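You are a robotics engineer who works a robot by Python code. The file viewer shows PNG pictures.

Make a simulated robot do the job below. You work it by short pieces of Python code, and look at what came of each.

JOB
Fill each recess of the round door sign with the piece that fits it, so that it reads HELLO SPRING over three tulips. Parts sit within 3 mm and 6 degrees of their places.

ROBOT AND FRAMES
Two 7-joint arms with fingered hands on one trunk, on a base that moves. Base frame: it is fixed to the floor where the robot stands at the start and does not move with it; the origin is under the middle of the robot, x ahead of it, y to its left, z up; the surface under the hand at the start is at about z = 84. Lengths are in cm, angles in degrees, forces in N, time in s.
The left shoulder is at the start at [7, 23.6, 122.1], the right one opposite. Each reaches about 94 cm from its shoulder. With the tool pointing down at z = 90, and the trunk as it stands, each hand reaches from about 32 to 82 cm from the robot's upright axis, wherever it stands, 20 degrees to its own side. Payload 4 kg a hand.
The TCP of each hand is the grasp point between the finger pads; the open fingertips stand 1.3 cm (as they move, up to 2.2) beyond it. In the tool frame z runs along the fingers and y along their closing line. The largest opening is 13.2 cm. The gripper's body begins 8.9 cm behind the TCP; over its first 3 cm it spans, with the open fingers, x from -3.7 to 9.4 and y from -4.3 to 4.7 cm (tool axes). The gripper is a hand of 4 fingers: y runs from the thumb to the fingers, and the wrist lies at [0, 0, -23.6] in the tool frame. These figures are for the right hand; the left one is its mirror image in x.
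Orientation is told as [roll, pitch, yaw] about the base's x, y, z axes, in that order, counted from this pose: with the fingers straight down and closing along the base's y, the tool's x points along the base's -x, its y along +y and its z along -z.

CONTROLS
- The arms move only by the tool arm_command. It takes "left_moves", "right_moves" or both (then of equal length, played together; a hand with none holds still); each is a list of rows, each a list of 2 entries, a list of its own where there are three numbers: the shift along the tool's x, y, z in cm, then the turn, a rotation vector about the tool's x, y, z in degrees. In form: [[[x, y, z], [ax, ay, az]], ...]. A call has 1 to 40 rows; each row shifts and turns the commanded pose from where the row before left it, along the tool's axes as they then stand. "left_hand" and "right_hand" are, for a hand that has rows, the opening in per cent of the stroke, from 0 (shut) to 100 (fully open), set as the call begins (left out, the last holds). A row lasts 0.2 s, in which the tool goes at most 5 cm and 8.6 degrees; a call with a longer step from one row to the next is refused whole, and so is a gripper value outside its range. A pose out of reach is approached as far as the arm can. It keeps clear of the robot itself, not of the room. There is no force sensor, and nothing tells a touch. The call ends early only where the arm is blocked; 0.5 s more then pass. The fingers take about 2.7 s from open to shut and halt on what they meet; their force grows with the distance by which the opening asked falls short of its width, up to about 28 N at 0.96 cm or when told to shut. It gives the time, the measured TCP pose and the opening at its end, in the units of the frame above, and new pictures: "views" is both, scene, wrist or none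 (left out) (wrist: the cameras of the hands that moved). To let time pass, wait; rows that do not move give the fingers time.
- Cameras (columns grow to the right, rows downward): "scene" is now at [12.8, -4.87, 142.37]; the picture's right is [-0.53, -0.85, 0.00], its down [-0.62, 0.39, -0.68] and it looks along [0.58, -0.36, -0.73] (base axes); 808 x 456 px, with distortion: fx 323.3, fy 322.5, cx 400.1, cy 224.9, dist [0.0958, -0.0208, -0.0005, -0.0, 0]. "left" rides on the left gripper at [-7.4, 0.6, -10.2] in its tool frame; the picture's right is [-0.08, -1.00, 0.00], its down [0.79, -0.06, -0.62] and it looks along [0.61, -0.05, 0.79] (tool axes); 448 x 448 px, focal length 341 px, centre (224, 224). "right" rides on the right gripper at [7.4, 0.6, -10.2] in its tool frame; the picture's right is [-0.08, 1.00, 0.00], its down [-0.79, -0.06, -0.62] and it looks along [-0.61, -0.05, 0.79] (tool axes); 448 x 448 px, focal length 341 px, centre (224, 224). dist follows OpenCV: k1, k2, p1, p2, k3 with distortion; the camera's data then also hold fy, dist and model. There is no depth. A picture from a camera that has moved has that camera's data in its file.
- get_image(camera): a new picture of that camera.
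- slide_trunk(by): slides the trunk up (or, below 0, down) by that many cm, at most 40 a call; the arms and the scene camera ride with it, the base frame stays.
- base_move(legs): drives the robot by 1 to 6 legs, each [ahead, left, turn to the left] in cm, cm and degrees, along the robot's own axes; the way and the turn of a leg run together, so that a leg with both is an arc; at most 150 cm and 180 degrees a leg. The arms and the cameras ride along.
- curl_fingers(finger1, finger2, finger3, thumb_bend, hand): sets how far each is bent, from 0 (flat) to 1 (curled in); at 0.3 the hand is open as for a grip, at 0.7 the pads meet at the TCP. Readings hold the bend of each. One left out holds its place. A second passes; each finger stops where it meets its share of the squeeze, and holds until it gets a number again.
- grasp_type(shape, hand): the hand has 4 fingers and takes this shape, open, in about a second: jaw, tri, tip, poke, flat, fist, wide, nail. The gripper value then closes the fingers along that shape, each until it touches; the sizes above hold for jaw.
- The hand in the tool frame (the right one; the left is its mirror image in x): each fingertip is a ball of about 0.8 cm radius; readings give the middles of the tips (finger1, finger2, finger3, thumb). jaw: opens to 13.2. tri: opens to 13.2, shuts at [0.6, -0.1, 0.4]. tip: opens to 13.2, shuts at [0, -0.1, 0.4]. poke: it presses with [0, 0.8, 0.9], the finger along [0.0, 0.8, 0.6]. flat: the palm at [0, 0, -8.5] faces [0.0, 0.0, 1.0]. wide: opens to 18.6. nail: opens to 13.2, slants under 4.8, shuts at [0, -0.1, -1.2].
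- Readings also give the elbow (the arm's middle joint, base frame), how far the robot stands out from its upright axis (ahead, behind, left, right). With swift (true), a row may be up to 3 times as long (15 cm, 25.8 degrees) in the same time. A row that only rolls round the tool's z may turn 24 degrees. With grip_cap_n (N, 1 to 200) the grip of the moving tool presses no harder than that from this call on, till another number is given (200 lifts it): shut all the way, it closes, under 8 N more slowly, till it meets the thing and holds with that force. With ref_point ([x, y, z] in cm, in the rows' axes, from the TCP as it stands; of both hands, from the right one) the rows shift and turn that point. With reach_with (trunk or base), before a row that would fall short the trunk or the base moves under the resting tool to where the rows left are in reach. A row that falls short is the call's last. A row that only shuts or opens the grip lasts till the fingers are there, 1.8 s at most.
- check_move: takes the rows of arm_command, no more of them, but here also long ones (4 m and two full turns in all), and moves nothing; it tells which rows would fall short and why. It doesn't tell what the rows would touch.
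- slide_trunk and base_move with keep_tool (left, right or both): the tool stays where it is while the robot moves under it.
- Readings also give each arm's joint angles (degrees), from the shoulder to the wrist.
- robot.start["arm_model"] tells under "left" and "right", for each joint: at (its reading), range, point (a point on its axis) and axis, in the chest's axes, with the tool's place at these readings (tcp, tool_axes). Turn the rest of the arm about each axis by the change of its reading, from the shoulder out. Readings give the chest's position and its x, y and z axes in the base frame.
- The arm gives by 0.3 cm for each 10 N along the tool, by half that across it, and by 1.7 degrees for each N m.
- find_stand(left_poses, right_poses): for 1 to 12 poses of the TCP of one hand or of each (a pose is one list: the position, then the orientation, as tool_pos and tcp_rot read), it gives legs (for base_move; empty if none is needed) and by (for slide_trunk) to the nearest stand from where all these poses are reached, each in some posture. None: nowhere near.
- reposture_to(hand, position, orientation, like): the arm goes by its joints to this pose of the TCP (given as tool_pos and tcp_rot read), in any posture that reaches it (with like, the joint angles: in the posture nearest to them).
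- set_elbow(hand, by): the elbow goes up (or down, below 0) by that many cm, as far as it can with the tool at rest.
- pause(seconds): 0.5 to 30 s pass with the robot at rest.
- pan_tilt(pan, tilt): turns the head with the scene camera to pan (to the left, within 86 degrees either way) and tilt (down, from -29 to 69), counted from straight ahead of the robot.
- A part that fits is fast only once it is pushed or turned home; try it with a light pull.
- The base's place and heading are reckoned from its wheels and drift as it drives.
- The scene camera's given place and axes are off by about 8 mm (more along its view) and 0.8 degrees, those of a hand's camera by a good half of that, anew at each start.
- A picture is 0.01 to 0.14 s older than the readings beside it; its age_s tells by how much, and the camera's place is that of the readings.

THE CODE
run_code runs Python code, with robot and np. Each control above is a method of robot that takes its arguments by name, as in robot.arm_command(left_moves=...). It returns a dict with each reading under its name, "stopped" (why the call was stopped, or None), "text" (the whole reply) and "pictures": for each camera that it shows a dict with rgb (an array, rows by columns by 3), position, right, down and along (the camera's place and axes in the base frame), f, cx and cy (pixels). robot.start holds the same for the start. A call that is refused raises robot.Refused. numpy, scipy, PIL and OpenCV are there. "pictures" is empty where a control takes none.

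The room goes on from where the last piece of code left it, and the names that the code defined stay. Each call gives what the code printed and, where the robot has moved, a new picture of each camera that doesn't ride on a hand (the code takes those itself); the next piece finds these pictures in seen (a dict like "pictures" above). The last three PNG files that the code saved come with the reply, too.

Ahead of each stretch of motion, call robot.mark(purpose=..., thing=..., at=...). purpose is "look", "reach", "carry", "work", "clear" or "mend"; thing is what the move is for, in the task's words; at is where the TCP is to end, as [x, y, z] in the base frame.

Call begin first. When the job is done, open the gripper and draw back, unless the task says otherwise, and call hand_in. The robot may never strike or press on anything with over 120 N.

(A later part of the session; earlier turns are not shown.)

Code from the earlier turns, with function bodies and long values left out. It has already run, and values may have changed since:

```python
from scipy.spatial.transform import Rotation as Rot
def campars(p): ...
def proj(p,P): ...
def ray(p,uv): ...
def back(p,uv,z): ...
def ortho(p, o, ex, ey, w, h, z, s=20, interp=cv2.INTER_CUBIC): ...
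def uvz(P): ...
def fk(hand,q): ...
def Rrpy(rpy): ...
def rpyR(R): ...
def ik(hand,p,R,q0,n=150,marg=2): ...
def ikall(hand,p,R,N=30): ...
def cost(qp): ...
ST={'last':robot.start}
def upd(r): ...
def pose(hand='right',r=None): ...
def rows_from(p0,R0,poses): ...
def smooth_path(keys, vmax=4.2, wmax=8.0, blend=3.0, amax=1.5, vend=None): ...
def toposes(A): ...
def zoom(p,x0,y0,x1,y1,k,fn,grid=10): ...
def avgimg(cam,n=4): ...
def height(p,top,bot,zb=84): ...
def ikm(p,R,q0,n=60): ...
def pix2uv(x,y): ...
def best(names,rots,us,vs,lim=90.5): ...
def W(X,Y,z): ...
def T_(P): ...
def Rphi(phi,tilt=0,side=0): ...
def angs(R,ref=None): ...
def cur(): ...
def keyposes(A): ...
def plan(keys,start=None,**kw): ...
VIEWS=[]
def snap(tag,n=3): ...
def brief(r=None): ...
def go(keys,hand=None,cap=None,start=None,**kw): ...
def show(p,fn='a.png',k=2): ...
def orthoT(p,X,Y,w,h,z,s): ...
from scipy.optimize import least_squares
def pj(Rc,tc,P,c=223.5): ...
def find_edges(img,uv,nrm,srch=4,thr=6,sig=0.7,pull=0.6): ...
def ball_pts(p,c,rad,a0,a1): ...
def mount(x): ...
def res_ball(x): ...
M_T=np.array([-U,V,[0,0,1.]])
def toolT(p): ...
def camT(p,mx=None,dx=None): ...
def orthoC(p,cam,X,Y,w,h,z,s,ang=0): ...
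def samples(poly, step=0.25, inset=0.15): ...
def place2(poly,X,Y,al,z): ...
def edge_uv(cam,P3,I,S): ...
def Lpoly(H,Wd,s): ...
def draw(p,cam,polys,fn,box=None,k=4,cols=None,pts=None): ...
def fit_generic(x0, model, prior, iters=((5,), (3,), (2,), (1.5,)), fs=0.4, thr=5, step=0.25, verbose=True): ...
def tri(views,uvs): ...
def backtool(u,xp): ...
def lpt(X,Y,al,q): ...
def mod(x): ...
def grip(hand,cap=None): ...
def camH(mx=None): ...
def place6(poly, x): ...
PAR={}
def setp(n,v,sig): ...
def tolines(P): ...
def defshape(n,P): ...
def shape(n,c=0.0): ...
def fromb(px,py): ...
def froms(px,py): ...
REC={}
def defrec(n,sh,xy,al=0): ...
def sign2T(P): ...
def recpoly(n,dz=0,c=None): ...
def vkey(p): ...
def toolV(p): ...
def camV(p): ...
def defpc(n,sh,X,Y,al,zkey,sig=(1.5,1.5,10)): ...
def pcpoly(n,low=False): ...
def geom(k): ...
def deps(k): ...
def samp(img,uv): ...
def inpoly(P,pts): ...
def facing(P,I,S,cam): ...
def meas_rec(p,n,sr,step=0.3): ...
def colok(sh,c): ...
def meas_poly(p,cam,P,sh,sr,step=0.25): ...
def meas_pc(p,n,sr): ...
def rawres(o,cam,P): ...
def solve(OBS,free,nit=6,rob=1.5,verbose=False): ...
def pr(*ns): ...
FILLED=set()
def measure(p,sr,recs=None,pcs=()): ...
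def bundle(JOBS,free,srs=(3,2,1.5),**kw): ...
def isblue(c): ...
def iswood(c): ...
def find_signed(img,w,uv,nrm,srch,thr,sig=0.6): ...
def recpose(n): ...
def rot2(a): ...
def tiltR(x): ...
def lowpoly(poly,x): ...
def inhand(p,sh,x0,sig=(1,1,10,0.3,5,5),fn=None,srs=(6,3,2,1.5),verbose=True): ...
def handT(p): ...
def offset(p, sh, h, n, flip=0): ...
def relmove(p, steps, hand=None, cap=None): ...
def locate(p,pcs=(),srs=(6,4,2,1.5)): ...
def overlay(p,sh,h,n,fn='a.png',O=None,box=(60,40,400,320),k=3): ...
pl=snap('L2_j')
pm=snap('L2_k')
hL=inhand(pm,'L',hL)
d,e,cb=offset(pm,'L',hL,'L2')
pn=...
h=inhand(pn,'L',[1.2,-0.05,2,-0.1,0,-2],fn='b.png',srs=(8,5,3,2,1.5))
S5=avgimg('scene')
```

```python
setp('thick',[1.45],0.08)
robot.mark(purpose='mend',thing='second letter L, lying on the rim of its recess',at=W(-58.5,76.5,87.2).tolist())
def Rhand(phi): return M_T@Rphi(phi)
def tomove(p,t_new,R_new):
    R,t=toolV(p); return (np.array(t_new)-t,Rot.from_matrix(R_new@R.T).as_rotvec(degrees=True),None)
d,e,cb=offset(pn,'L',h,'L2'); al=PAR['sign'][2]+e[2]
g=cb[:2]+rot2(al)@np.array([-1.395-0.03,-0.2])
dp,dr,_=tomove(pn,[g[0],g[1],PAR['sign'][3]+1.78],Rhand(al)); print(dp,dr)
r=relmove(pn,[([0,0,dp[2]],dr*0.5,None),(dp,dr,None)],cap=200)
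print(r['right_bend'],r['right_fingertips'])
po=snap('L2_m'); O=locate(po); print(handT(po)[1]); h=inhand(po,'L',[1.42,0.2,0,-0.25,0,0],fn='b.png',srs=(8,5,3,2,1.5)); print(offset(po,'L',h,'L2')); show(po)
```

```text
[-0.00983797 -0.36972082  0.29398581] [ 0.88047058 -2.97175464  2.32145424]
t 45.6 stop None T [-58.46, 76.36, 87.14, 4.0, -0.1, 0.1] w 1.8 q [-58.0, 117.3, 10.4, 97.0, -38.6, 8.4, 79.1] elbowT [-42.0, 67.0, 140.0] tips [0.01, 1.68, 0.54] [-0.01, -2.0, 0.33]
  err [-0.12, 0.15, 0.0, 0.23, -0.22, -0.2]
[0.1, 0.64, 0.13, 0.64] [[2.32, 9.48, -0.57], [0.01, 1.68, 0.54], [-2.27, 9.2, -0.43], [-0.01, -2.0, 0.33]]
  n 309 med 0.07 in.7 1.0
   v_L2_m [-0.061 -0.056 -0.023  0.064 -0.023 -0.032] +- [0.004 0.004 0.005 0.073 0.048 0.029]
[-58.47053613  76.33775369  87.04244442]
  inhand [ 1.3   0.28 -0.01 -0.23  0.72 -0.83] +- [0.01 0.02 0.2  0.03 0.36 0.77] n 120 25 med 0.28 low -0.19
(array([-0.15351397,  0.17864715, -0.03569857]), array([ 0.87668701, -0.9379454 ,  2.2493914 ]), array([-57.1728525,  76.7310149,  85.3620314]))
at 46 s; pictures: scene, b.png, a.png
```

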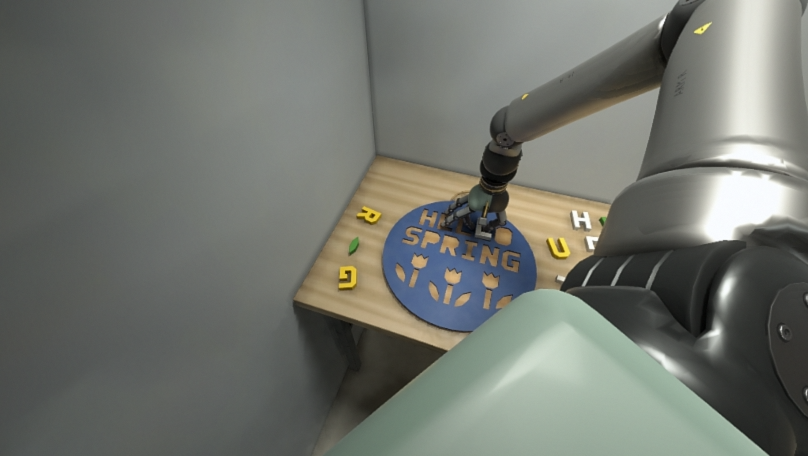

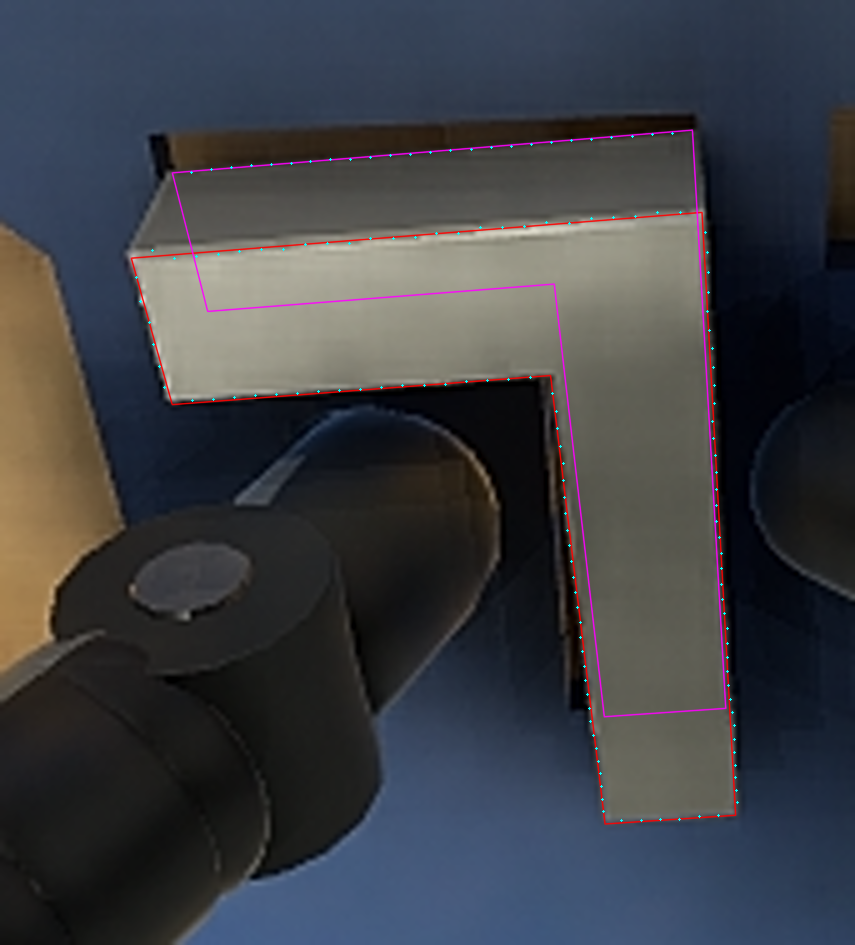

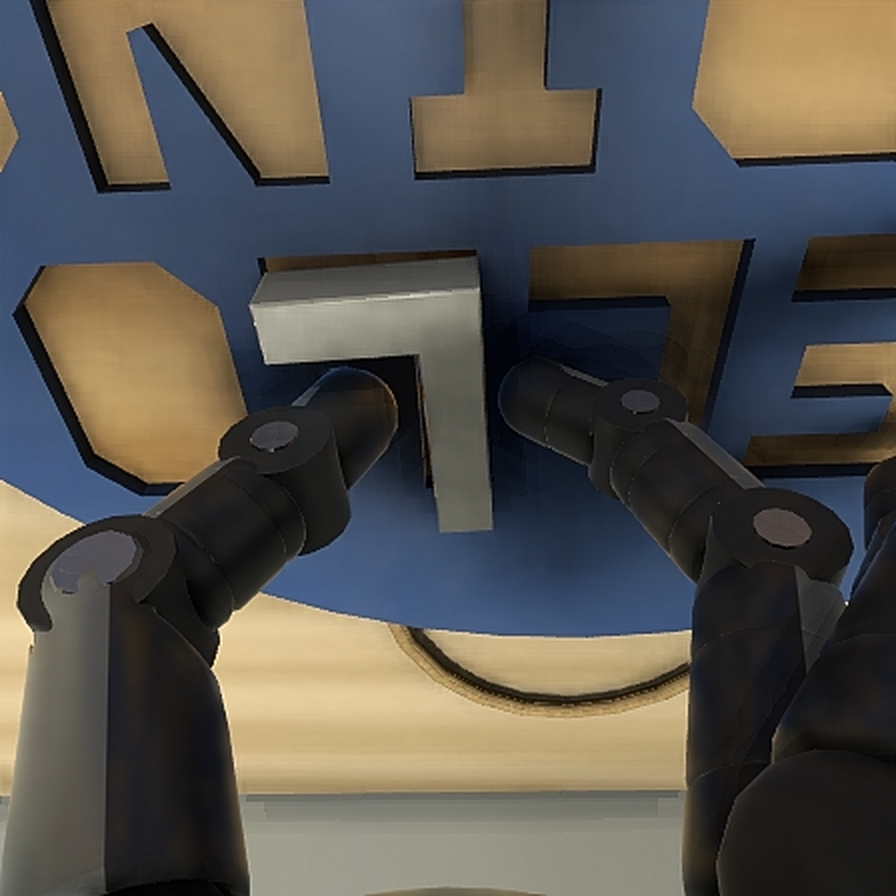

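```python
for T in (1.35,1.4,1.45):
    PAR['thick'][0]=T
    for p,hh in ((pn,[1.4,-0.1,2.3,0.0,0.7,-2.8]),(po,h)):
        x=inhand(p,'L',hh,verbose=False); print(T,x.round(2),offset(p,'L',x,'L2')[0].round(3))
setp('thick',[1.42],0.05)
r=relmove(po,[([-0.1,0,0.12],[0,0,0],None)])
r=grip(4.3)
print(r['right_bend'])
pp=snap('L2_n'); O=locate(pp); print(handT(pp)[1]); hL=inhand(pp,'L',[1.42,0.28,0,-0.3,0,0],fn='b.png',srs=(8,5,3,2,1.5)); print(offset(pp,'L',hL,'L2'))
```

```text
1.35 [ 1.4  -0.09  2.35  0.05  1.14 -3.12] [-0.174  0.111  0.122]
1.35 [ 1.29  0.22 -0.06 -0.17  0.01 -0.25] [-0.169  0.101  0.129]
1.4 [ 1.4  -0.07  2.37  0.03  1.56 -3.35] [-0.168  0.144  0.047]
1.4 [ 1.29  0.25 -0.03 -0.2   0.33 -0.51] [-0.162  0.139  0.046]
1.45 [ 1.4  -0.08  2.45  0.1   2.86 -2.94] [-0.181  0.161  0.069]
1.45 [ 1.3   0.28 -0.01 -0.23  0.73 -0.86] [-0.153  0.179 -0.035]
t 46.3 stop None T [-58.5, 76.32, 87.17, 4.0, -0.1, -0.0] w 1.81 q [-57.8, 117.2, 10.3, 97.1, -38.7, 8.4, 79.1] elbowT [-42.0, 67.0, 140.0] tips [0.01, 1.68, 0.54] [-0.01, -2.0, 0.33]
  err [-0.07, 0.11, -0.09, 0.23, -0.22, -0.3]
t 47.4 stop None T [-58.53, 76.33, 87.17, 4.0, -0.1, -0.0] w 0.75 q [-57.8, 117.3, 10.3, 97.1, -38.7, 8.5, 79.1] elbowT [-42.0, 67.0, 140.0] tips [0.02, 1.09, 0.47] [-0.02, -1.41, 0.44]
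[0.09, 0.68, 0.08, 0.67]
  n 332 med 0.07 in.7 1.0
   v_L2_n [ 0.007 -0.    -0.06   0.024 -0.053 -0.044] +- [0.004 0.004 0.005 0.069 0.046 0.028]
[-58.49555686  76.35395444  87.1466296 ]
  inhand [ 1.46  0.22 -0.47 -0.32  0.99 -1.74] +- [0.01 0.02 0.21 0.03 0.37 0.77] n 111 25 med 0.29 low -0.11
(array([0.0135185 , 0.15353596, 0.01882525]), array([ 1.20259917, -1.82170353,  1.76652378]), array([-57.00582003,  76.70590371,  85.41655522]))
at 47 s; pictures: scene, b.png
```

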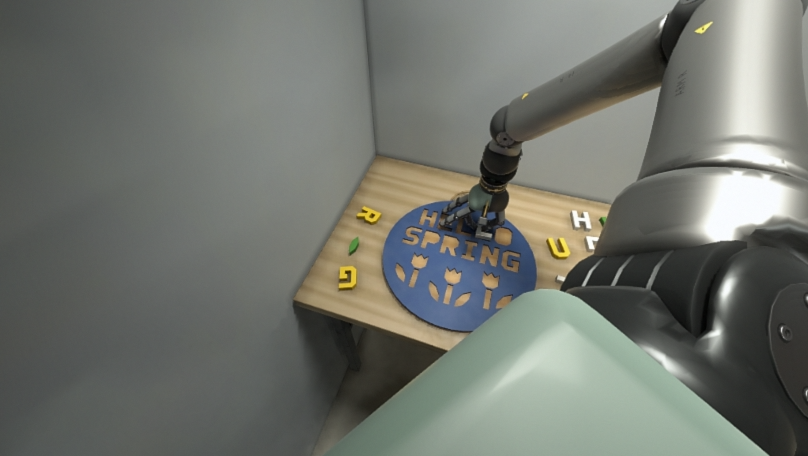

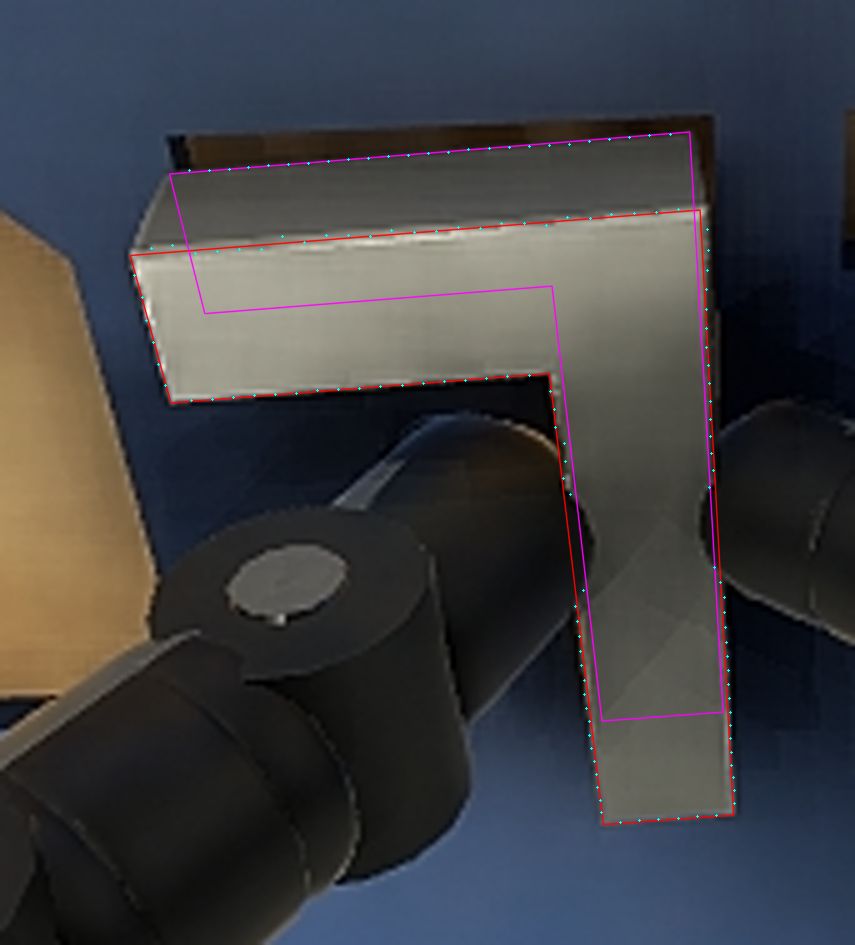

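```python
d,e,cb=offset(pp,'L',hL,'L2')
r=relmove(pp,[([0,0,0.2],[0,0,0],cb),([-d[0],-d[1],0.2],[0,0,-e[2]],cb)])
pq=snap('L2_o'); O=locate(pq); hL=inhand(pq,'L',hL,sig=(1,1,10,0.08,2,2)); print(offset(pq,'L',hL,'L2'),handT(pq)[1]-handT(pp)[1],r['right_bend']); overlay(pq,'L',hL,'L2',O=O,k=4,box=(90,80,340,290))
```

```text
t 48.3 stop None T [-58.52, 76.1, 87.31, 2.0, -0.1, 0.2] w 0.74 q [-57.5, 117.0, 10.7, 97.4, -39.4, 8.3, 81.0] elbowT [-42.0, 67.0, 140.0] tips [0.02, 1.09, 0.47] [-0.02, -1.42, 0.32]
  err [-0.06, -0.0, -0.15, 0.0, -0.21, -0.11]
  n 314 med 0.07 in.7 1.0
   v_L2_o [ 0.051  0.043  0.018  0.006 -0.007 -0.062] +- [0.004 0.004 0.005 0.073 0.05  0.029]
  inhand [ 1.45  0.22 -0.45 -0.28  0.92 -2.88] +- [0.01 0.02 0.19 0.03 0.35 0.73] n 111 25 med 0.23 low -0.09
(array([-0.03146669, -0.06672949,  0.23548683]), array([ 1.06261836, -3.04427267, -0.08308621]), array([-57.05080522,  76.48563826,  85.6332168 ])) [-0.07719438 -0.16120268  0.17974885] [0.14, 0.68, 0.19, 0.67]
at 48 s; pictures: scene, a.png
```

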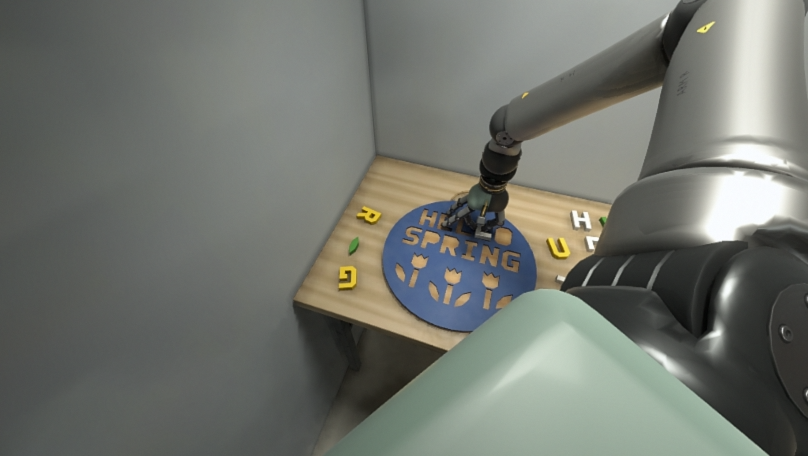

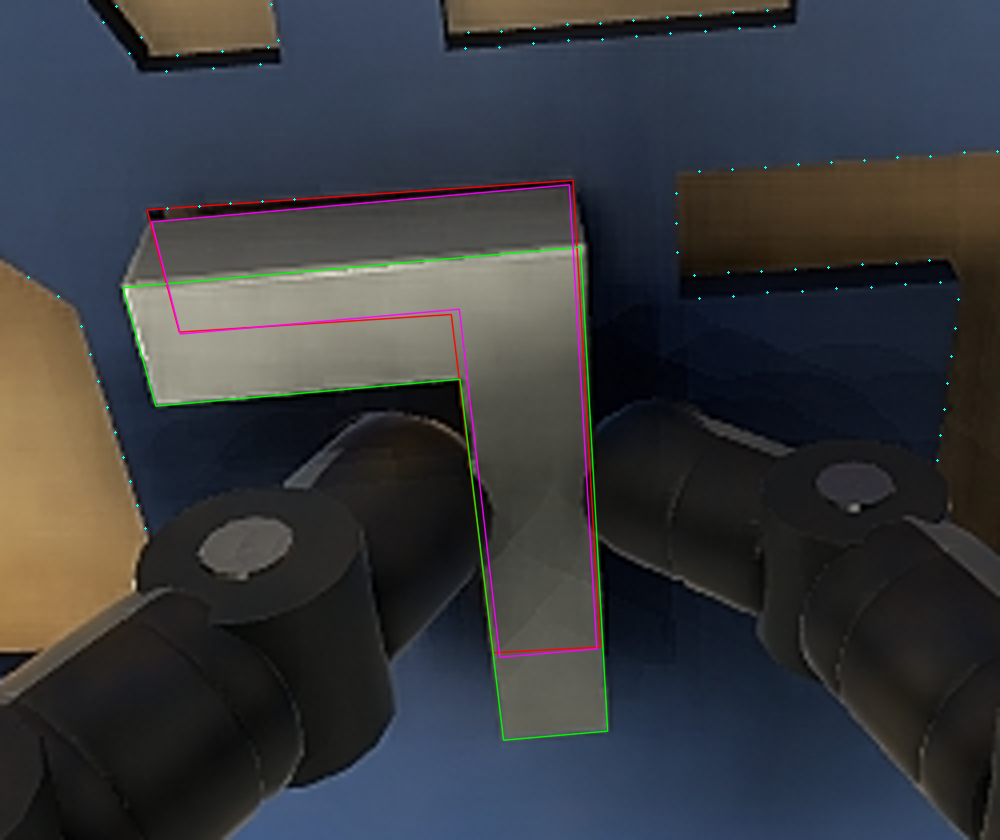

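```python
robot.mark(purpose='carry',thing='second letter L',at=W(-58.5,76.2,86.85).tolist())
d,e,cb=offset(pq,'L',hL,'L2')
r=relmove(pq,[([-d[0],-d[1],0],[0,0,0],cb),([-d[0],-d[1],-0.25],[0,0,0],cb),([-d[0],-d[1],-0.5],[0,0,0],cb)])
pr_=snap('L2_p'); O=locate(pr_); h=inhand(pr_,'L',hL,sig=(1,1,10,0.08,2,2)); print(offset(pr_,'L',h,'L2'),handT(pr_)[1]-handT(pq)[1],r['right_bend']); overlay(pr_,'L',h,'L2',O=O,k=4,box=(90,80,340,290))
```

```text
t 49.4 stop None T [-58.5, 76.2, 87.01, 2.0, -0.1, 0.2] w 0.69 q [-58.5, 117.2, 10.9, 96.9, -38.8, 8.4, 80.9] elbowT [-42.0, 66.0, 140.0] tips [-0.03, 1.06, 0.59] [0.04, -1.54, 0.45]
  err [-0.08, 0.03, 0.05, 0.0, -0.21, -0.11]
  n 289 med 0.07 in.7 1.0
   v_L2_p [ 0.009  0.019 -0.03  -0.01  -0.009  0.041] +- [0.004 0.004 0.005 0.075 0.05  0.03 ]
  inhand [ 1.48  0.26 -0.68 -0.26 -1.9  -2.73] +- [0.01 0.02 0.18 0.03 0.4  0.65] n 111 25 med 0.27 low -0.09
(array([ 0.04823465, -0.02372621, -0.12279371]), array([-1.77325425, -2.9716598 , -0.29795852]), array([-56.97110388,  76.52864154,  85.27493626])) [ 0.06147068  0.07116018 -0.38315425] [0.13, 0.68, 0.19, 0.67]
at 49 s; pictures: scene, a.png
```

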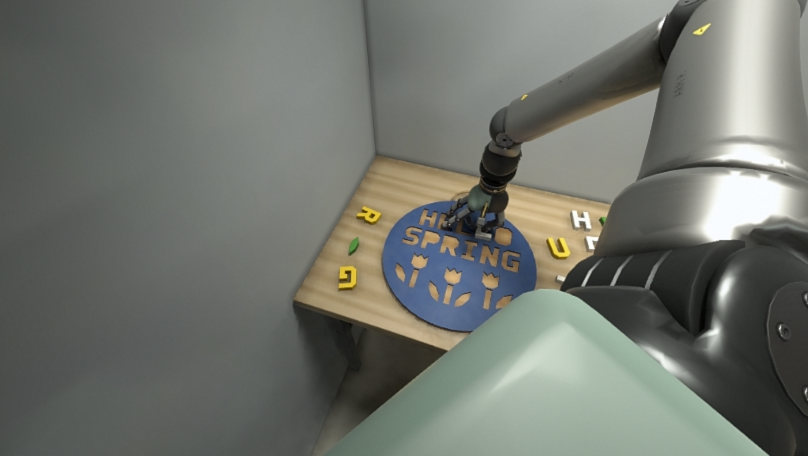

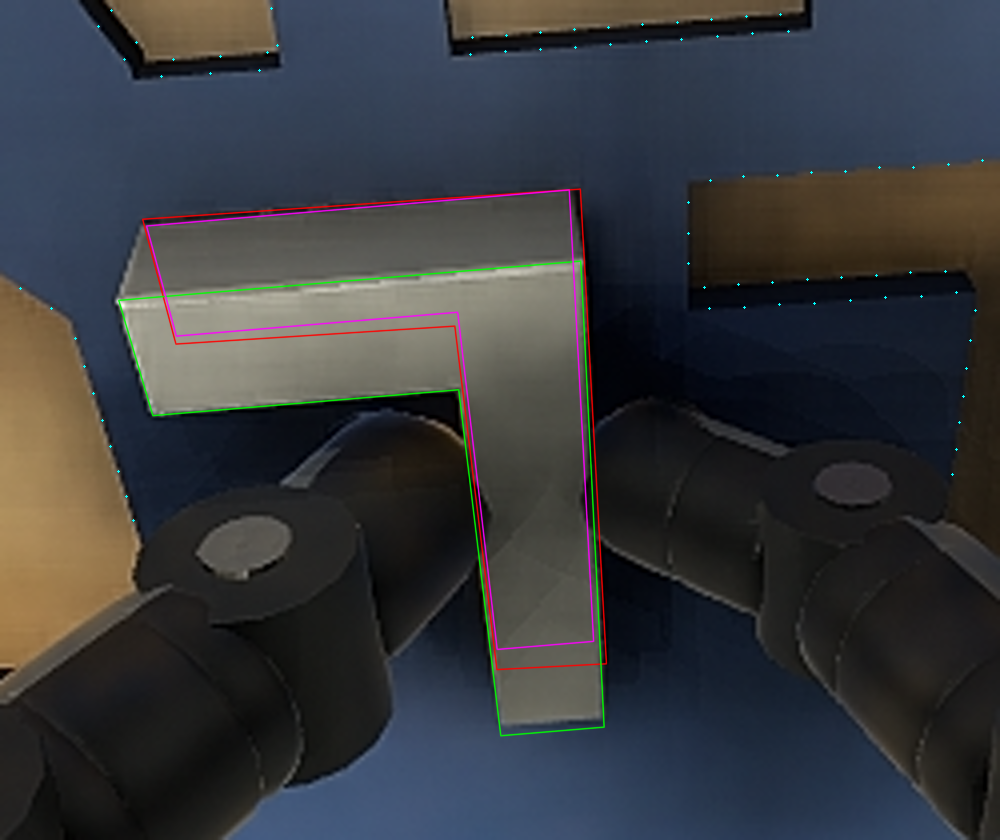

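```python
h=inhand(pr_,'L',[1.48,0.2,-0.6,-0.3,-5,-2.7],sig=(1,1,10,0.1,5,5),fn='b.png'); print(offset(pr_,'L',h,'L2'))
R,t=handT(pr_); Pb=lowpoly(shape('L'),h)@R.T+t; Pr=recpoly('L2'); print(np.round(Pb-Pr,2))
p=dict(pr_); p['rgb']=np.clip(255*(pr_['rgb']/255.)**0.6,0,255).astype(np.uint8); zoom(p,110,115,250,195,9,'a.png')
```

```text
inhand [ 1.48  0.28 -0.7  -0.34 -3.21 -3.02] +- [0.01 0.02 0.19 0.03 0.38 0.73] n 110 25 med 0.33 low -0.34
(array([ 0.0619385 , -0.02743741, -0.2035879 ]), array([-3.07011902, -3.30835444, -0.31995293]), array([-56.95740003,  76.52493034,  85.19414207]))
[[ 0.11  0.06 -0.16]
 [-0.03  0.04  0.07]
 [-0.02 -0.11  0.  ]
 [-0.02 -0.09 -0.16]
 [ 0.01 -0.1  -0.41]
 [ 0.16 -0.09 -0.47]]
at 49 s; pictures: b.png, a.png
```

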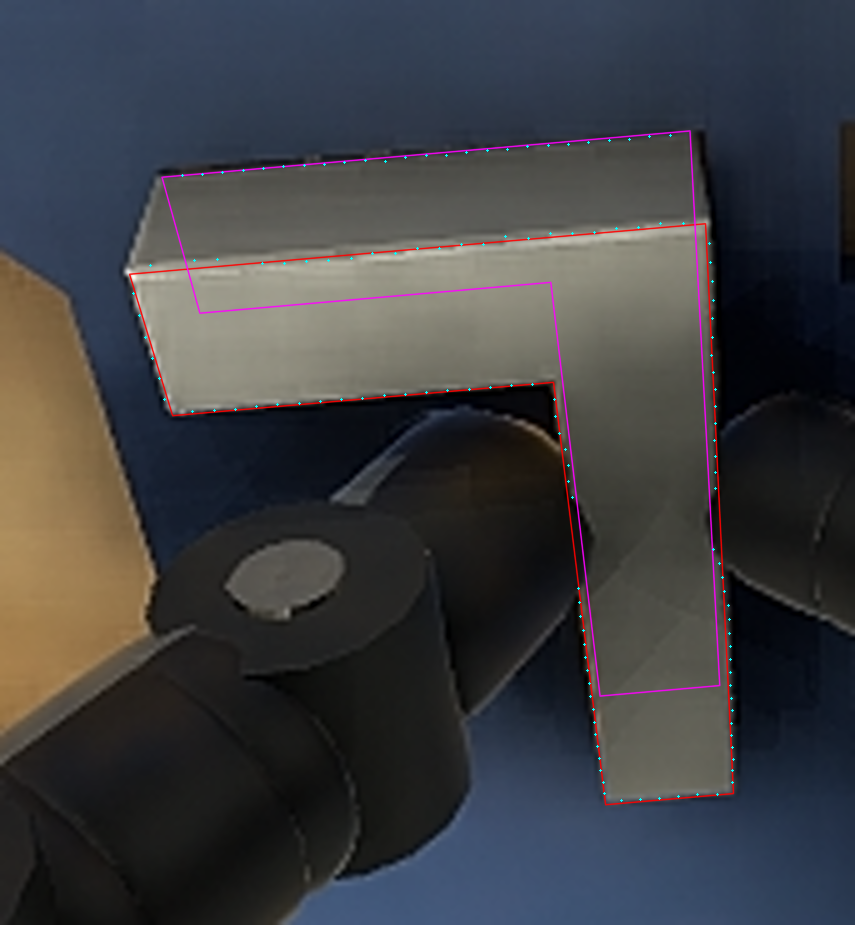

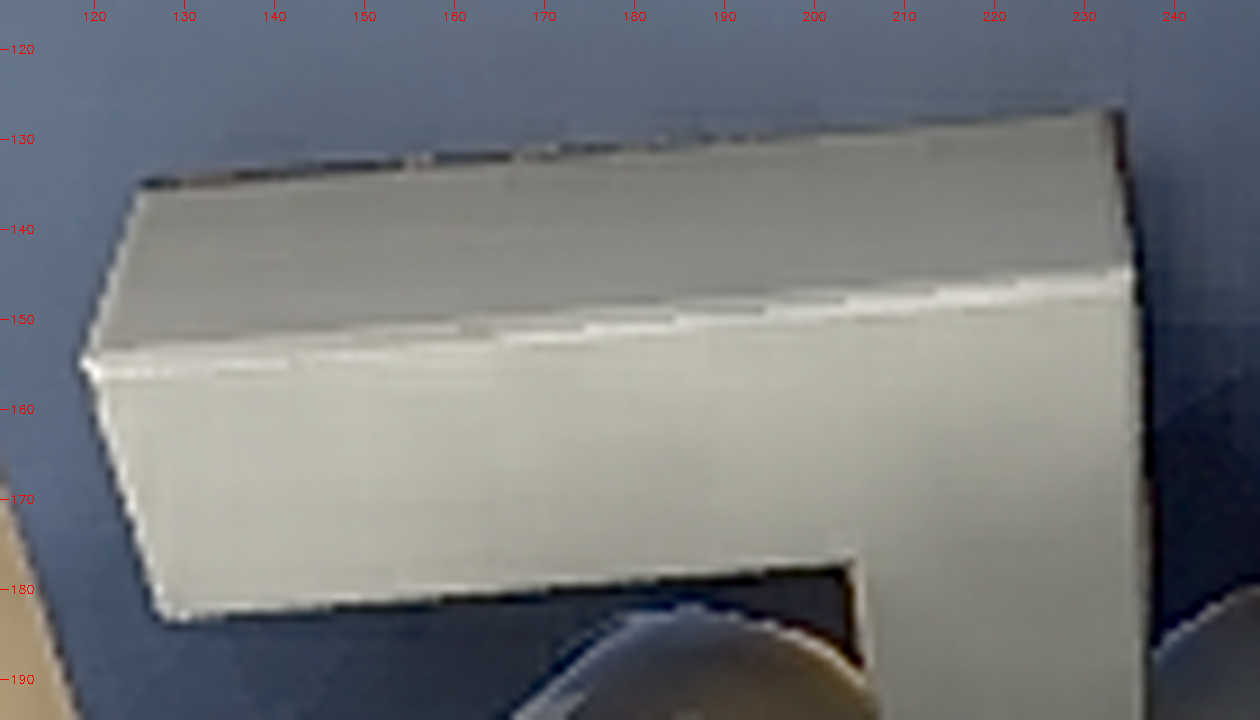

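```python
r=relmove(pr_,[([-0.09,0.02,0],[0,0,0],None)])
ps=snap('L2_q'); O=locate(ps); h=inhand(ps,'L',h,sig=(1,1,10,0.1,5,5)); print(offset(ps,'L',h,'L2'),handT(ps)[1]-handT(pr_)[1],r['right_bend'])
R,t=handT(ps); Pb=lowpoly(shape('L'),h)@R.T+t; print(np.round(Pb-Pr,2))
def gz(p,box,k,fn):
    q=dict(p); q['rgb']=np.clip(255*(p['rgb']/255.)**0.6,0,255).astype(np.uint8); zoom(q,*box,k,fn)
gz(ps,(100,110,280,280),6,'a.png')
```

```text
t 50.1 stop None T [-58.56, 76.19, 86.98, 2.0, -0.1, 0.2] w 0.75 q [-58.7, 117.4, 11.1, 96.8, -38.8, 8.4, 81.1] elbowT [-42.0, 67.0, 140.0] tips [-0.01, 1.1, 0.49] [-0.03, -1.47, 0.42]
  err [-0.05, 0.01, 0.02, 0.0, -0.21, -0.11]
  n 297 med 0.07 in.7 1.0
   v_L2_q [-0.049  0.005 -0.026  0.022  0.027 -0.01 ] +- [0.004 0.004 0.005 0.073 0.049 0.03 ]
  inhand [ 1.46  0.31 -0.2  -0.32 -3.37 -2.79] +- [0.01 0.02 0.19 0.04 0.37 0.7 ] n 111 25 med 0.36 low -0.31
(array([-0.02812159, -0.0144362 , -0.21201062]), array([-3.2469766 , -3.15526427,  0.15700789]), array([-57.04746013,  76.53793155,  85.18571935])) [-0.06567966 -0.00203103 -0.0289523 ] [0.12, 0.68, 0.18, 0.67]
[[ 0.05  0.06 -0.15]
 [-0.1   0.07  0.06]
 [-0.1  -0.08 -0.01]
 [-0.09 -0.09 -0.16]
 [-0.1  -0.1  -0.42]
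 [ 0.04 -0.1  -0.48]]
at 50 s; pictures: scene, a.png
```

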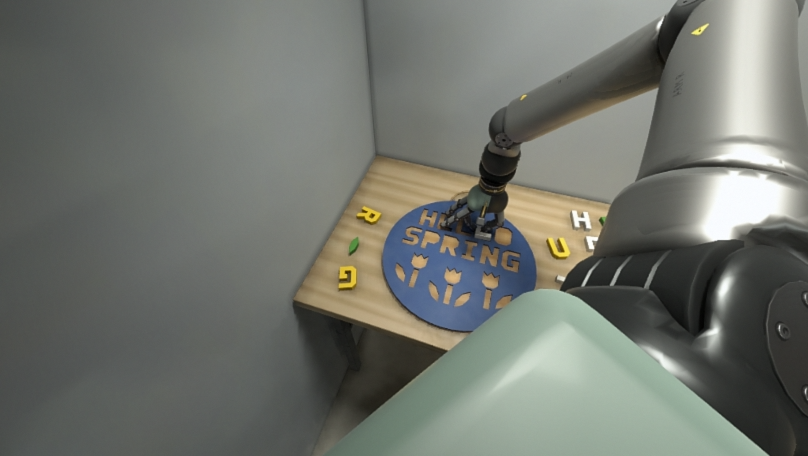

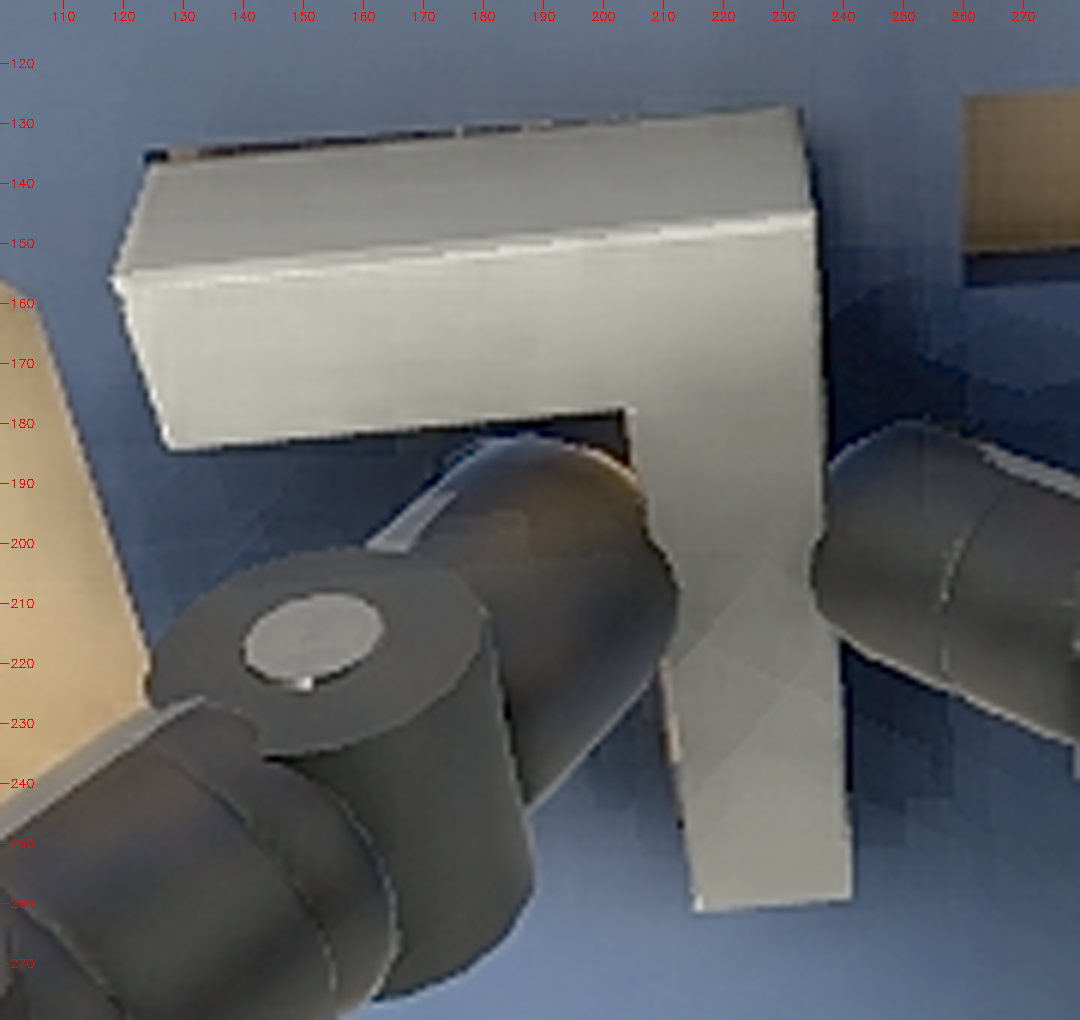

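```python
r=upd(robot.curl_fingers(hand='right',finger1=0,finger3=0)); brief(r); print(r['right_bend'],r['right_fingertips'])
pt=snap('L2_r'); O=locate(pt); h=inhand(pt,'L',h,sig=(1,1,10,0.1,5,5)); print(offset(pt,'L',h,'L2'))
show(pt,'b.png')
robot.mark(purpose='clear',thing='second letter L',at=W(*ST['cmd'][:3]).tolist())
r=grip(15); print(r['right_bend'])
pu=snap('L2_s'); O=locate(pu); print(handT(pu)[1]-handT(pt)[1]); gz(pu,(100,110,280,280),6,'a.png')
```

```text
t 51.0 stop None T [-58.63, 76.23, 86.94, 2.0, -0.1, 0.2] w 10.54 q [-58.7, 117.4, 11.1, 96.8, -38.7, 8.4, 81.1] elbowT [-42.0, 67.0, 140.0] tips [-0.01, 1.1, 0.49] [0.03, -1.4, 0.36]
[0.01, 0.68, 0.0, 0.67] [[2.35, 10.31, -1.28], [-0.01, 1.1, 0.49], [-2.32, 10.32, -1.22], [0.03, -1.4, 0.36]]
  n 307 med 0.08 in.7 1.0
   v_L2_r [-0.031 -0.014 -0.01   0.025  0.032 -0.002] +- [0.004 0.004 0.005 0.072 0.047 0.029]
  inhand [ 1.48  0.3  -0.23 -0.29 -3.38 -3.06] +- [0.01 0.02 0.21 0.03 0.37 0.73] n 109 25 med 0.35 low -0.3
(array([-0.03075407, -0.0199519 , -0.19101056]), array([-3.23812597, -3.41505977,  0.14734129]), array([-57.0500926 ,  76.53241584,  85.20671941]))
t 52.5 stop None T [-58.64, 76.17, 86.91, 2.0, -0.1, 0.2] w 2.48 q [-58.8, 117.3, 11.1, 96.9, -38.7, 8.4, 81.1] elbowT [-42.0, 67.0, 140.0] tips [-0.05, 1.77, 0.54] [-0.02, -2.21, 0.32]
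[0.0, 0.64, 0.04, 0.62]
  n 293 med 0.08 in.7 1.0
   v_L2_s [-0.033 -0.014 -0.012  0.003  0.039 -0.003] +- [0.004 0.004 0.005 0.073 0.048 0.03 ]
[-0.00726708 -0.04900481 -0.03327574]
at 53 s; pictures: scene, b.png, a.png
```

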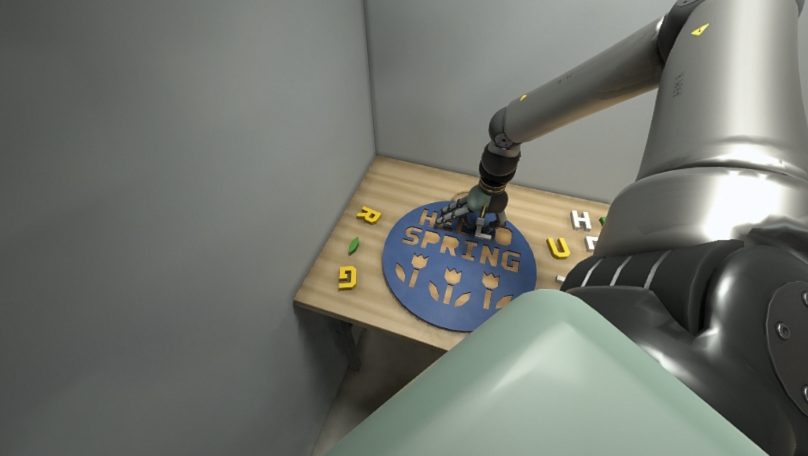

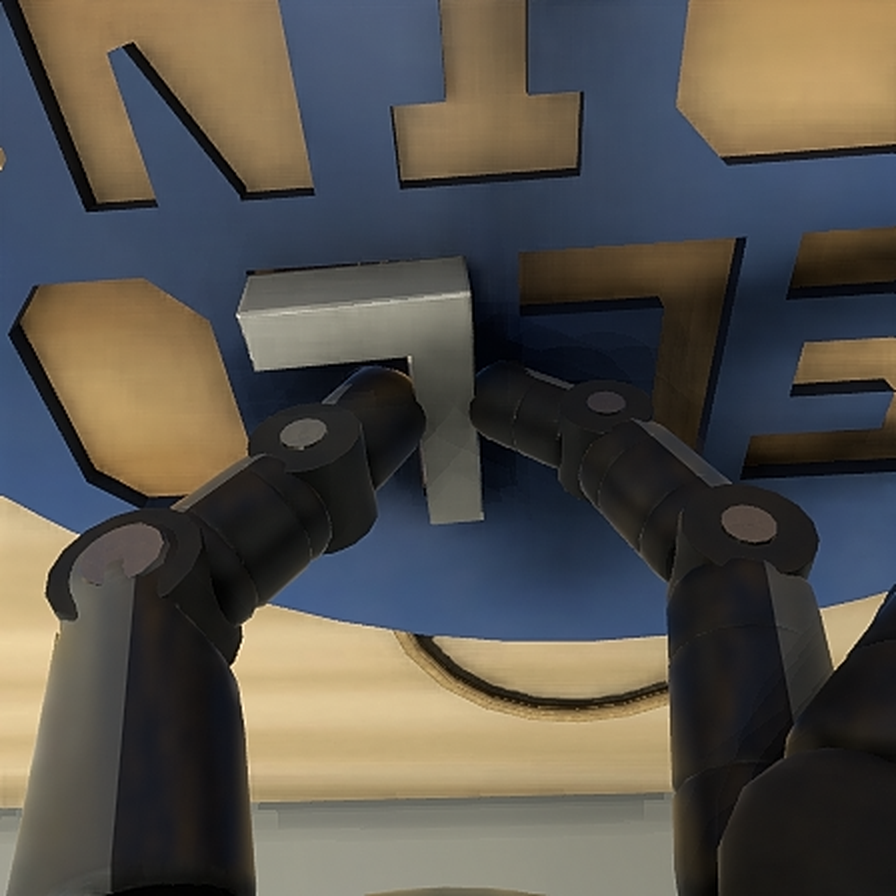

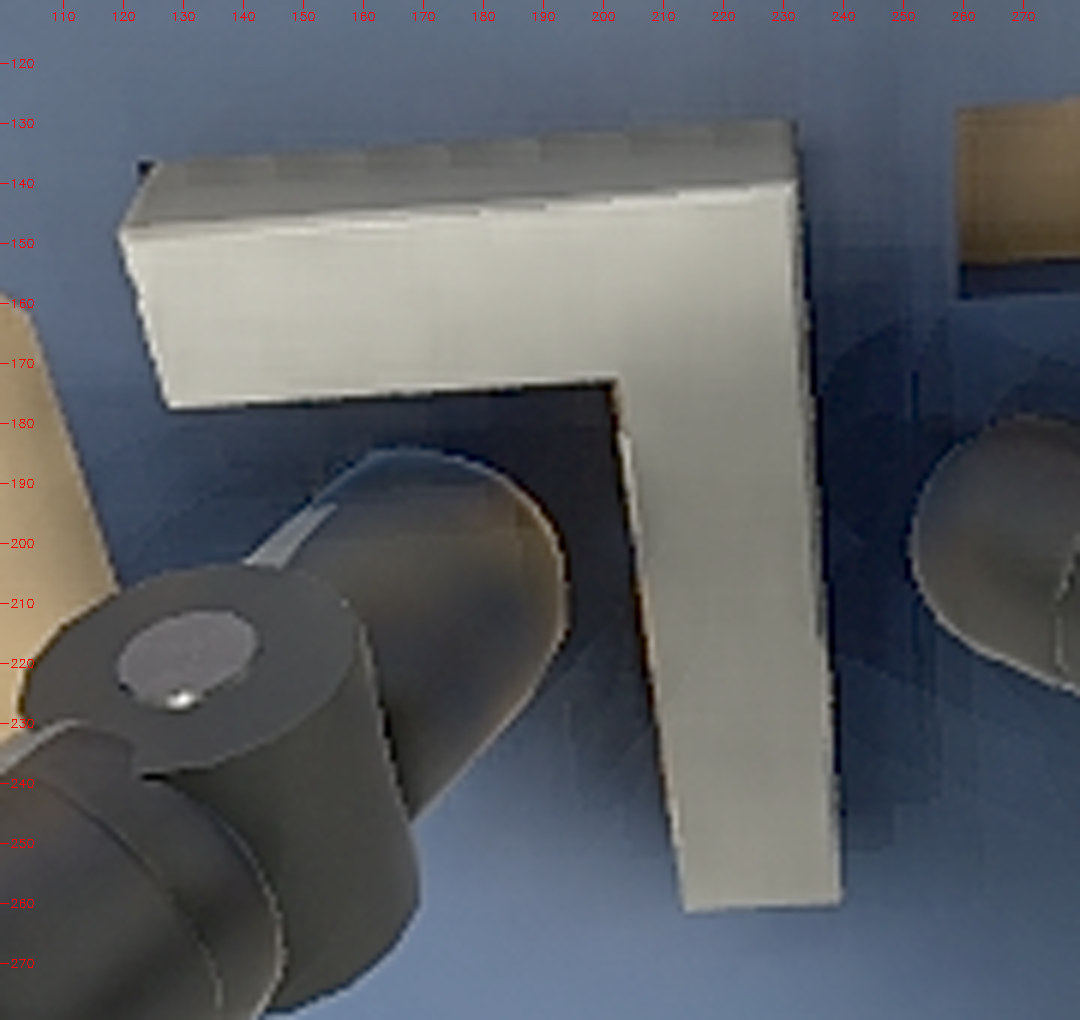

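```python
def seated(p,n,flip=0,fn=None):
    # 6-dof fit of the top face of a piece that lies in (or on) recess n
    vkey(p); sh=REC[n]; cam=camV(p); P0,al=recpose(n); poly=shape(sh)
    x0=np.array([P0[0],P0[1],al+flip,P0[2]+PAR['thick'][0]-PAR['dep'][0],0,0]); x=x0.copy()
    for sr in (5,3,2,1.5):
        P=place6(poly,x); I,S,m,nr=meas_poly(p,cam,P,sh,sr,0.15); X,fc=facing(P,I,S,cam); o=dict(I=I,S=S,m=m,n=nr,sd=np.where(fc>0.03,0.8,0.5))
        def res(x):
            e=rawres(o,cam,place6(poly,x))/o['sd']; return np.r_[np.sign(e)*np.sqrt(np.log1p(e*e))*0.6,(x-x0)/np.array([.1,.1,2,.3,4,4])]
        sol=least_squares(res,x,x_scale='jac'); x=sol.x
    e=rawres(o,cam,place6(poly,x)); sd=np.sqrt(np.diag(np.linalg.inv(sol.jac.T@sol.jac)))
    print('  seated',n,'dX,dY,dal,dz,rx,ry',(x-x0).round(2),'+-',sd.round(2),'n',len(e),'of',len(samples(P,0.15,0.15)[0]),'med',np.median(np.abs(e)).round(2))
    if fn: draw(p,cam,[place6(poly,x0),recpoly(n)],fn,k=5,cols=[(255,0,0),(255,0,255)])
    return x-x0
seated(pu,'L2',fn='a.png')
def chestT():
    r=ST['last']; return np.array(r['chest axes']).T,np.array(r['chest position'])
def toChest(PT,RT):
    Rc_,tc_=chestT(); return Rc_.T@(M_T.T@np.array(PT)-tc_),Rc_.T@M_T.T@RT
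def fromChest(P): Rc_,tc_=chestT(); return T_(Rc_@P+tc_)
def solveq(X,Y,z,phi,q0,n=60): return ikm(*toChest([X,Y,z],Rhand(phi)),q0,n)
for nm,k in (('R',(-87.3,70.7,85.7,83)),('G',(-85.5,51.5,85.7,110)),('lf',(-88,60,85.7,90)),('rR',(-64.5,70,87,182)),('hov',(-78,66,103,70)),('hov2',(-70,62,103,50))):
    q,mg,el=solveq(*k,[80,20,-110,90,-60,0,30]); print(nm,q.round(),round(mg),fromChest(el).round())
qa=np.array([-25,116,-3,118,-58,12,80.]); qa,_,_=ikm(*toChest([-58,70,100],Rhand(10)),qa,n=10); print(qa.round())
for k in ((-78,66,103,70),(-70,62,101,50)):
    qb=solveq(*k,[80,20,-110,90,-60,0,30])[0]
    for s_ in np.linspace(0,1,9):
        P,Rr,pts,_=fk('right',qa+(qb-qa)*s_); print(fromChest(P).round(),fromChest(pts[3]).round(),fromChest(pts[5]).round())
    print()
```

```text
seated L2 dX,dY,dal,dz,rx,ry [-0.04 -0.04  0.45 -0.    0.41  0.3 ] +- [0.01 0.03 0.19 0.04 0.54 0.82] n 120 of 120 med 0.23
R [  86.   31. -119.   61.  -60.   11.    6.] 24 [-63.  63. 130.]
G [  89.   30. -120.   96.  -60.   -4.   11.] 24 [-64.  63. 132.]
lf [  88.   30. -119.   81.  -60.    3.   17.] 24 [-64.  63. 131.]
rR [  87.   71. -116.  101.  -62.   -6.  -98.] 22 [-40.  67. 132.]
hov [ 117.   50. -129.  103.  -69.   13.   34.] 15 [-51.  66. 143.]
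hov2 [ 123.   62. -131.  121.  -73.    7.   59.] 11 [-43.  66. 142.]
[-19. 115.  -5. 118. -57.   9.  79.]
[-58.  70. 100.] [-35.  63. 146.] [-58.  70. 124.]
[-56.  70.  99.] [-30.  62. 142.] [-54.  71. 122.]
[-58.  68.  96.] [-28.  62. 138.] [-53.  71. 119.]
[-62.  64.  94.] [-29.  62. 133.] [-56.  70. 116.]
[-67.  61.  93.] [-33.  64. 130.] [-61.  69. 114.]
[-72.  59.  94.] [-38.  66. 129.] [-67.  67. 115.]
[-76.  58.  95.] [-43.  67. 131.] [-72.  66. 117.]
[-78.  60.  98.] [-48.  67. 136.] [-76.  65. 121.]
[-78.  66. 103.] [-51.  66. 143.] [-78.  66. 127.]

[-58.  70. 100.] [-35.  63. 146.] [-58.  70. 124.]
[-56.  69.  99.] [-30.  62. 143.] [-54.  70. 123.]
[-56.  67.  97.] [-28.  61. 139.] [-53.  70. 120.]
[-59.  64.  95.] [-28.  62. 135.] [-55.  68. 118.]
[-63.  61.  95.] [-30.  63. 132.] [-58.  67. 117.]
[-67.  58.  95.] [-33.  64. 131.] [-62.  65. 117.]
[-69.  57.  96.] [-37.  66. 132.] [-66.  63. 119.]
[-70.  58.  98.] [-41.  67. 136.] [-69.  62. 121.]
[-70.  62. 101.] [-43.  66. 141.] [-70.  62. 125.]
at 53 s; pictures: a.png
```

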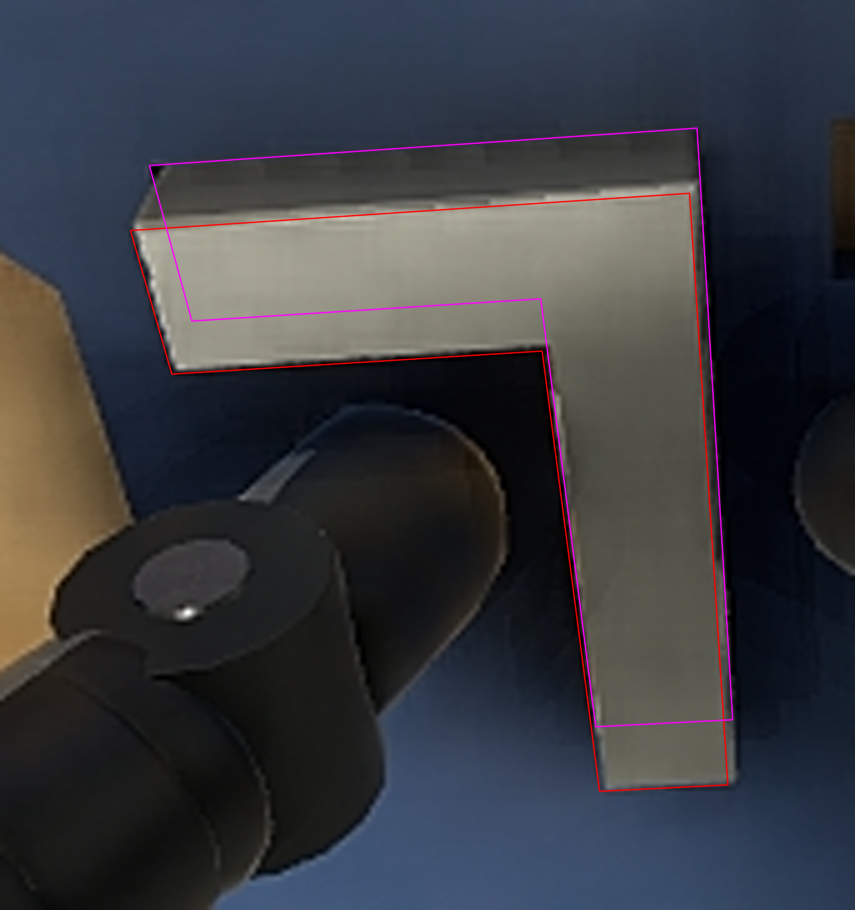

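```python
FILLED.add('L2')
c=ST['cmd'].copy()
robot.mark(purpose='reach',thing='letter R',at=W(-87.3,70.7,85.7).tolist())
r=go([[c[0],c[1],c[2]+5,c[3],0,0],[-61,68,101,15,0,0]],hand=42,start=c)
pv=snap('sign2'); show(pv,'a.png')
tg=[-78,66,100,80]
qb=solveq(*tg,[80,20,-110,90,-60,0,30])[0]; print(qb)
try:
    r=upd(robot.reposture_to(hand='right',position=W(*tg[:3]).tolist(),orientation=rpyR(Rphi(tg[3])).tolist(),like=qb.tolist()))
    ST['phi']=tg[3]; ST['cmd']=np.array(tg+[0,0],float); brief(r); print(r['right_bend'])
    pw=snap('R_a'); show(pw,'b.png')
except robot.Refused as ex: print(ex)
```

```text
t 54.3 stop None T [-61.07, 67.89, 101.0, 14.9, -0.4, -0.1] w 5.46 q [-24.2, 117.8, 2.0, 121.4, -56.2, 9.2, 80.9] elbowT [-37.0, 63.0, 147.0] tips [0.03, 3.56, 0.48] [-0.01, -3.73, 0.41]
  err [-0.07, -0.11, 0.0, -0.1, -0.4, -0.1] 7 rows
[ 112.24849481   50.1065825  -127.29128068  101.40247757  -67.89878467   10.11609628   23.51891067]
t 59.8 stop None T [-78.09, 66.05, 100.11, 80.0, 0.2, -0.1] w 5.49 q [110.6, 51.2, -124.0, 102.1, -70.3, 9.0, 23.4] elbowT [-51.0, 67.0, 140.0] tips [0.03, 3.56, 0.48] [-0.01, -3.73, 0.41]
[0.01, 0.53, 0.01, 0.54]
at 60 s; pictures: scene, a.png, b.png
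```

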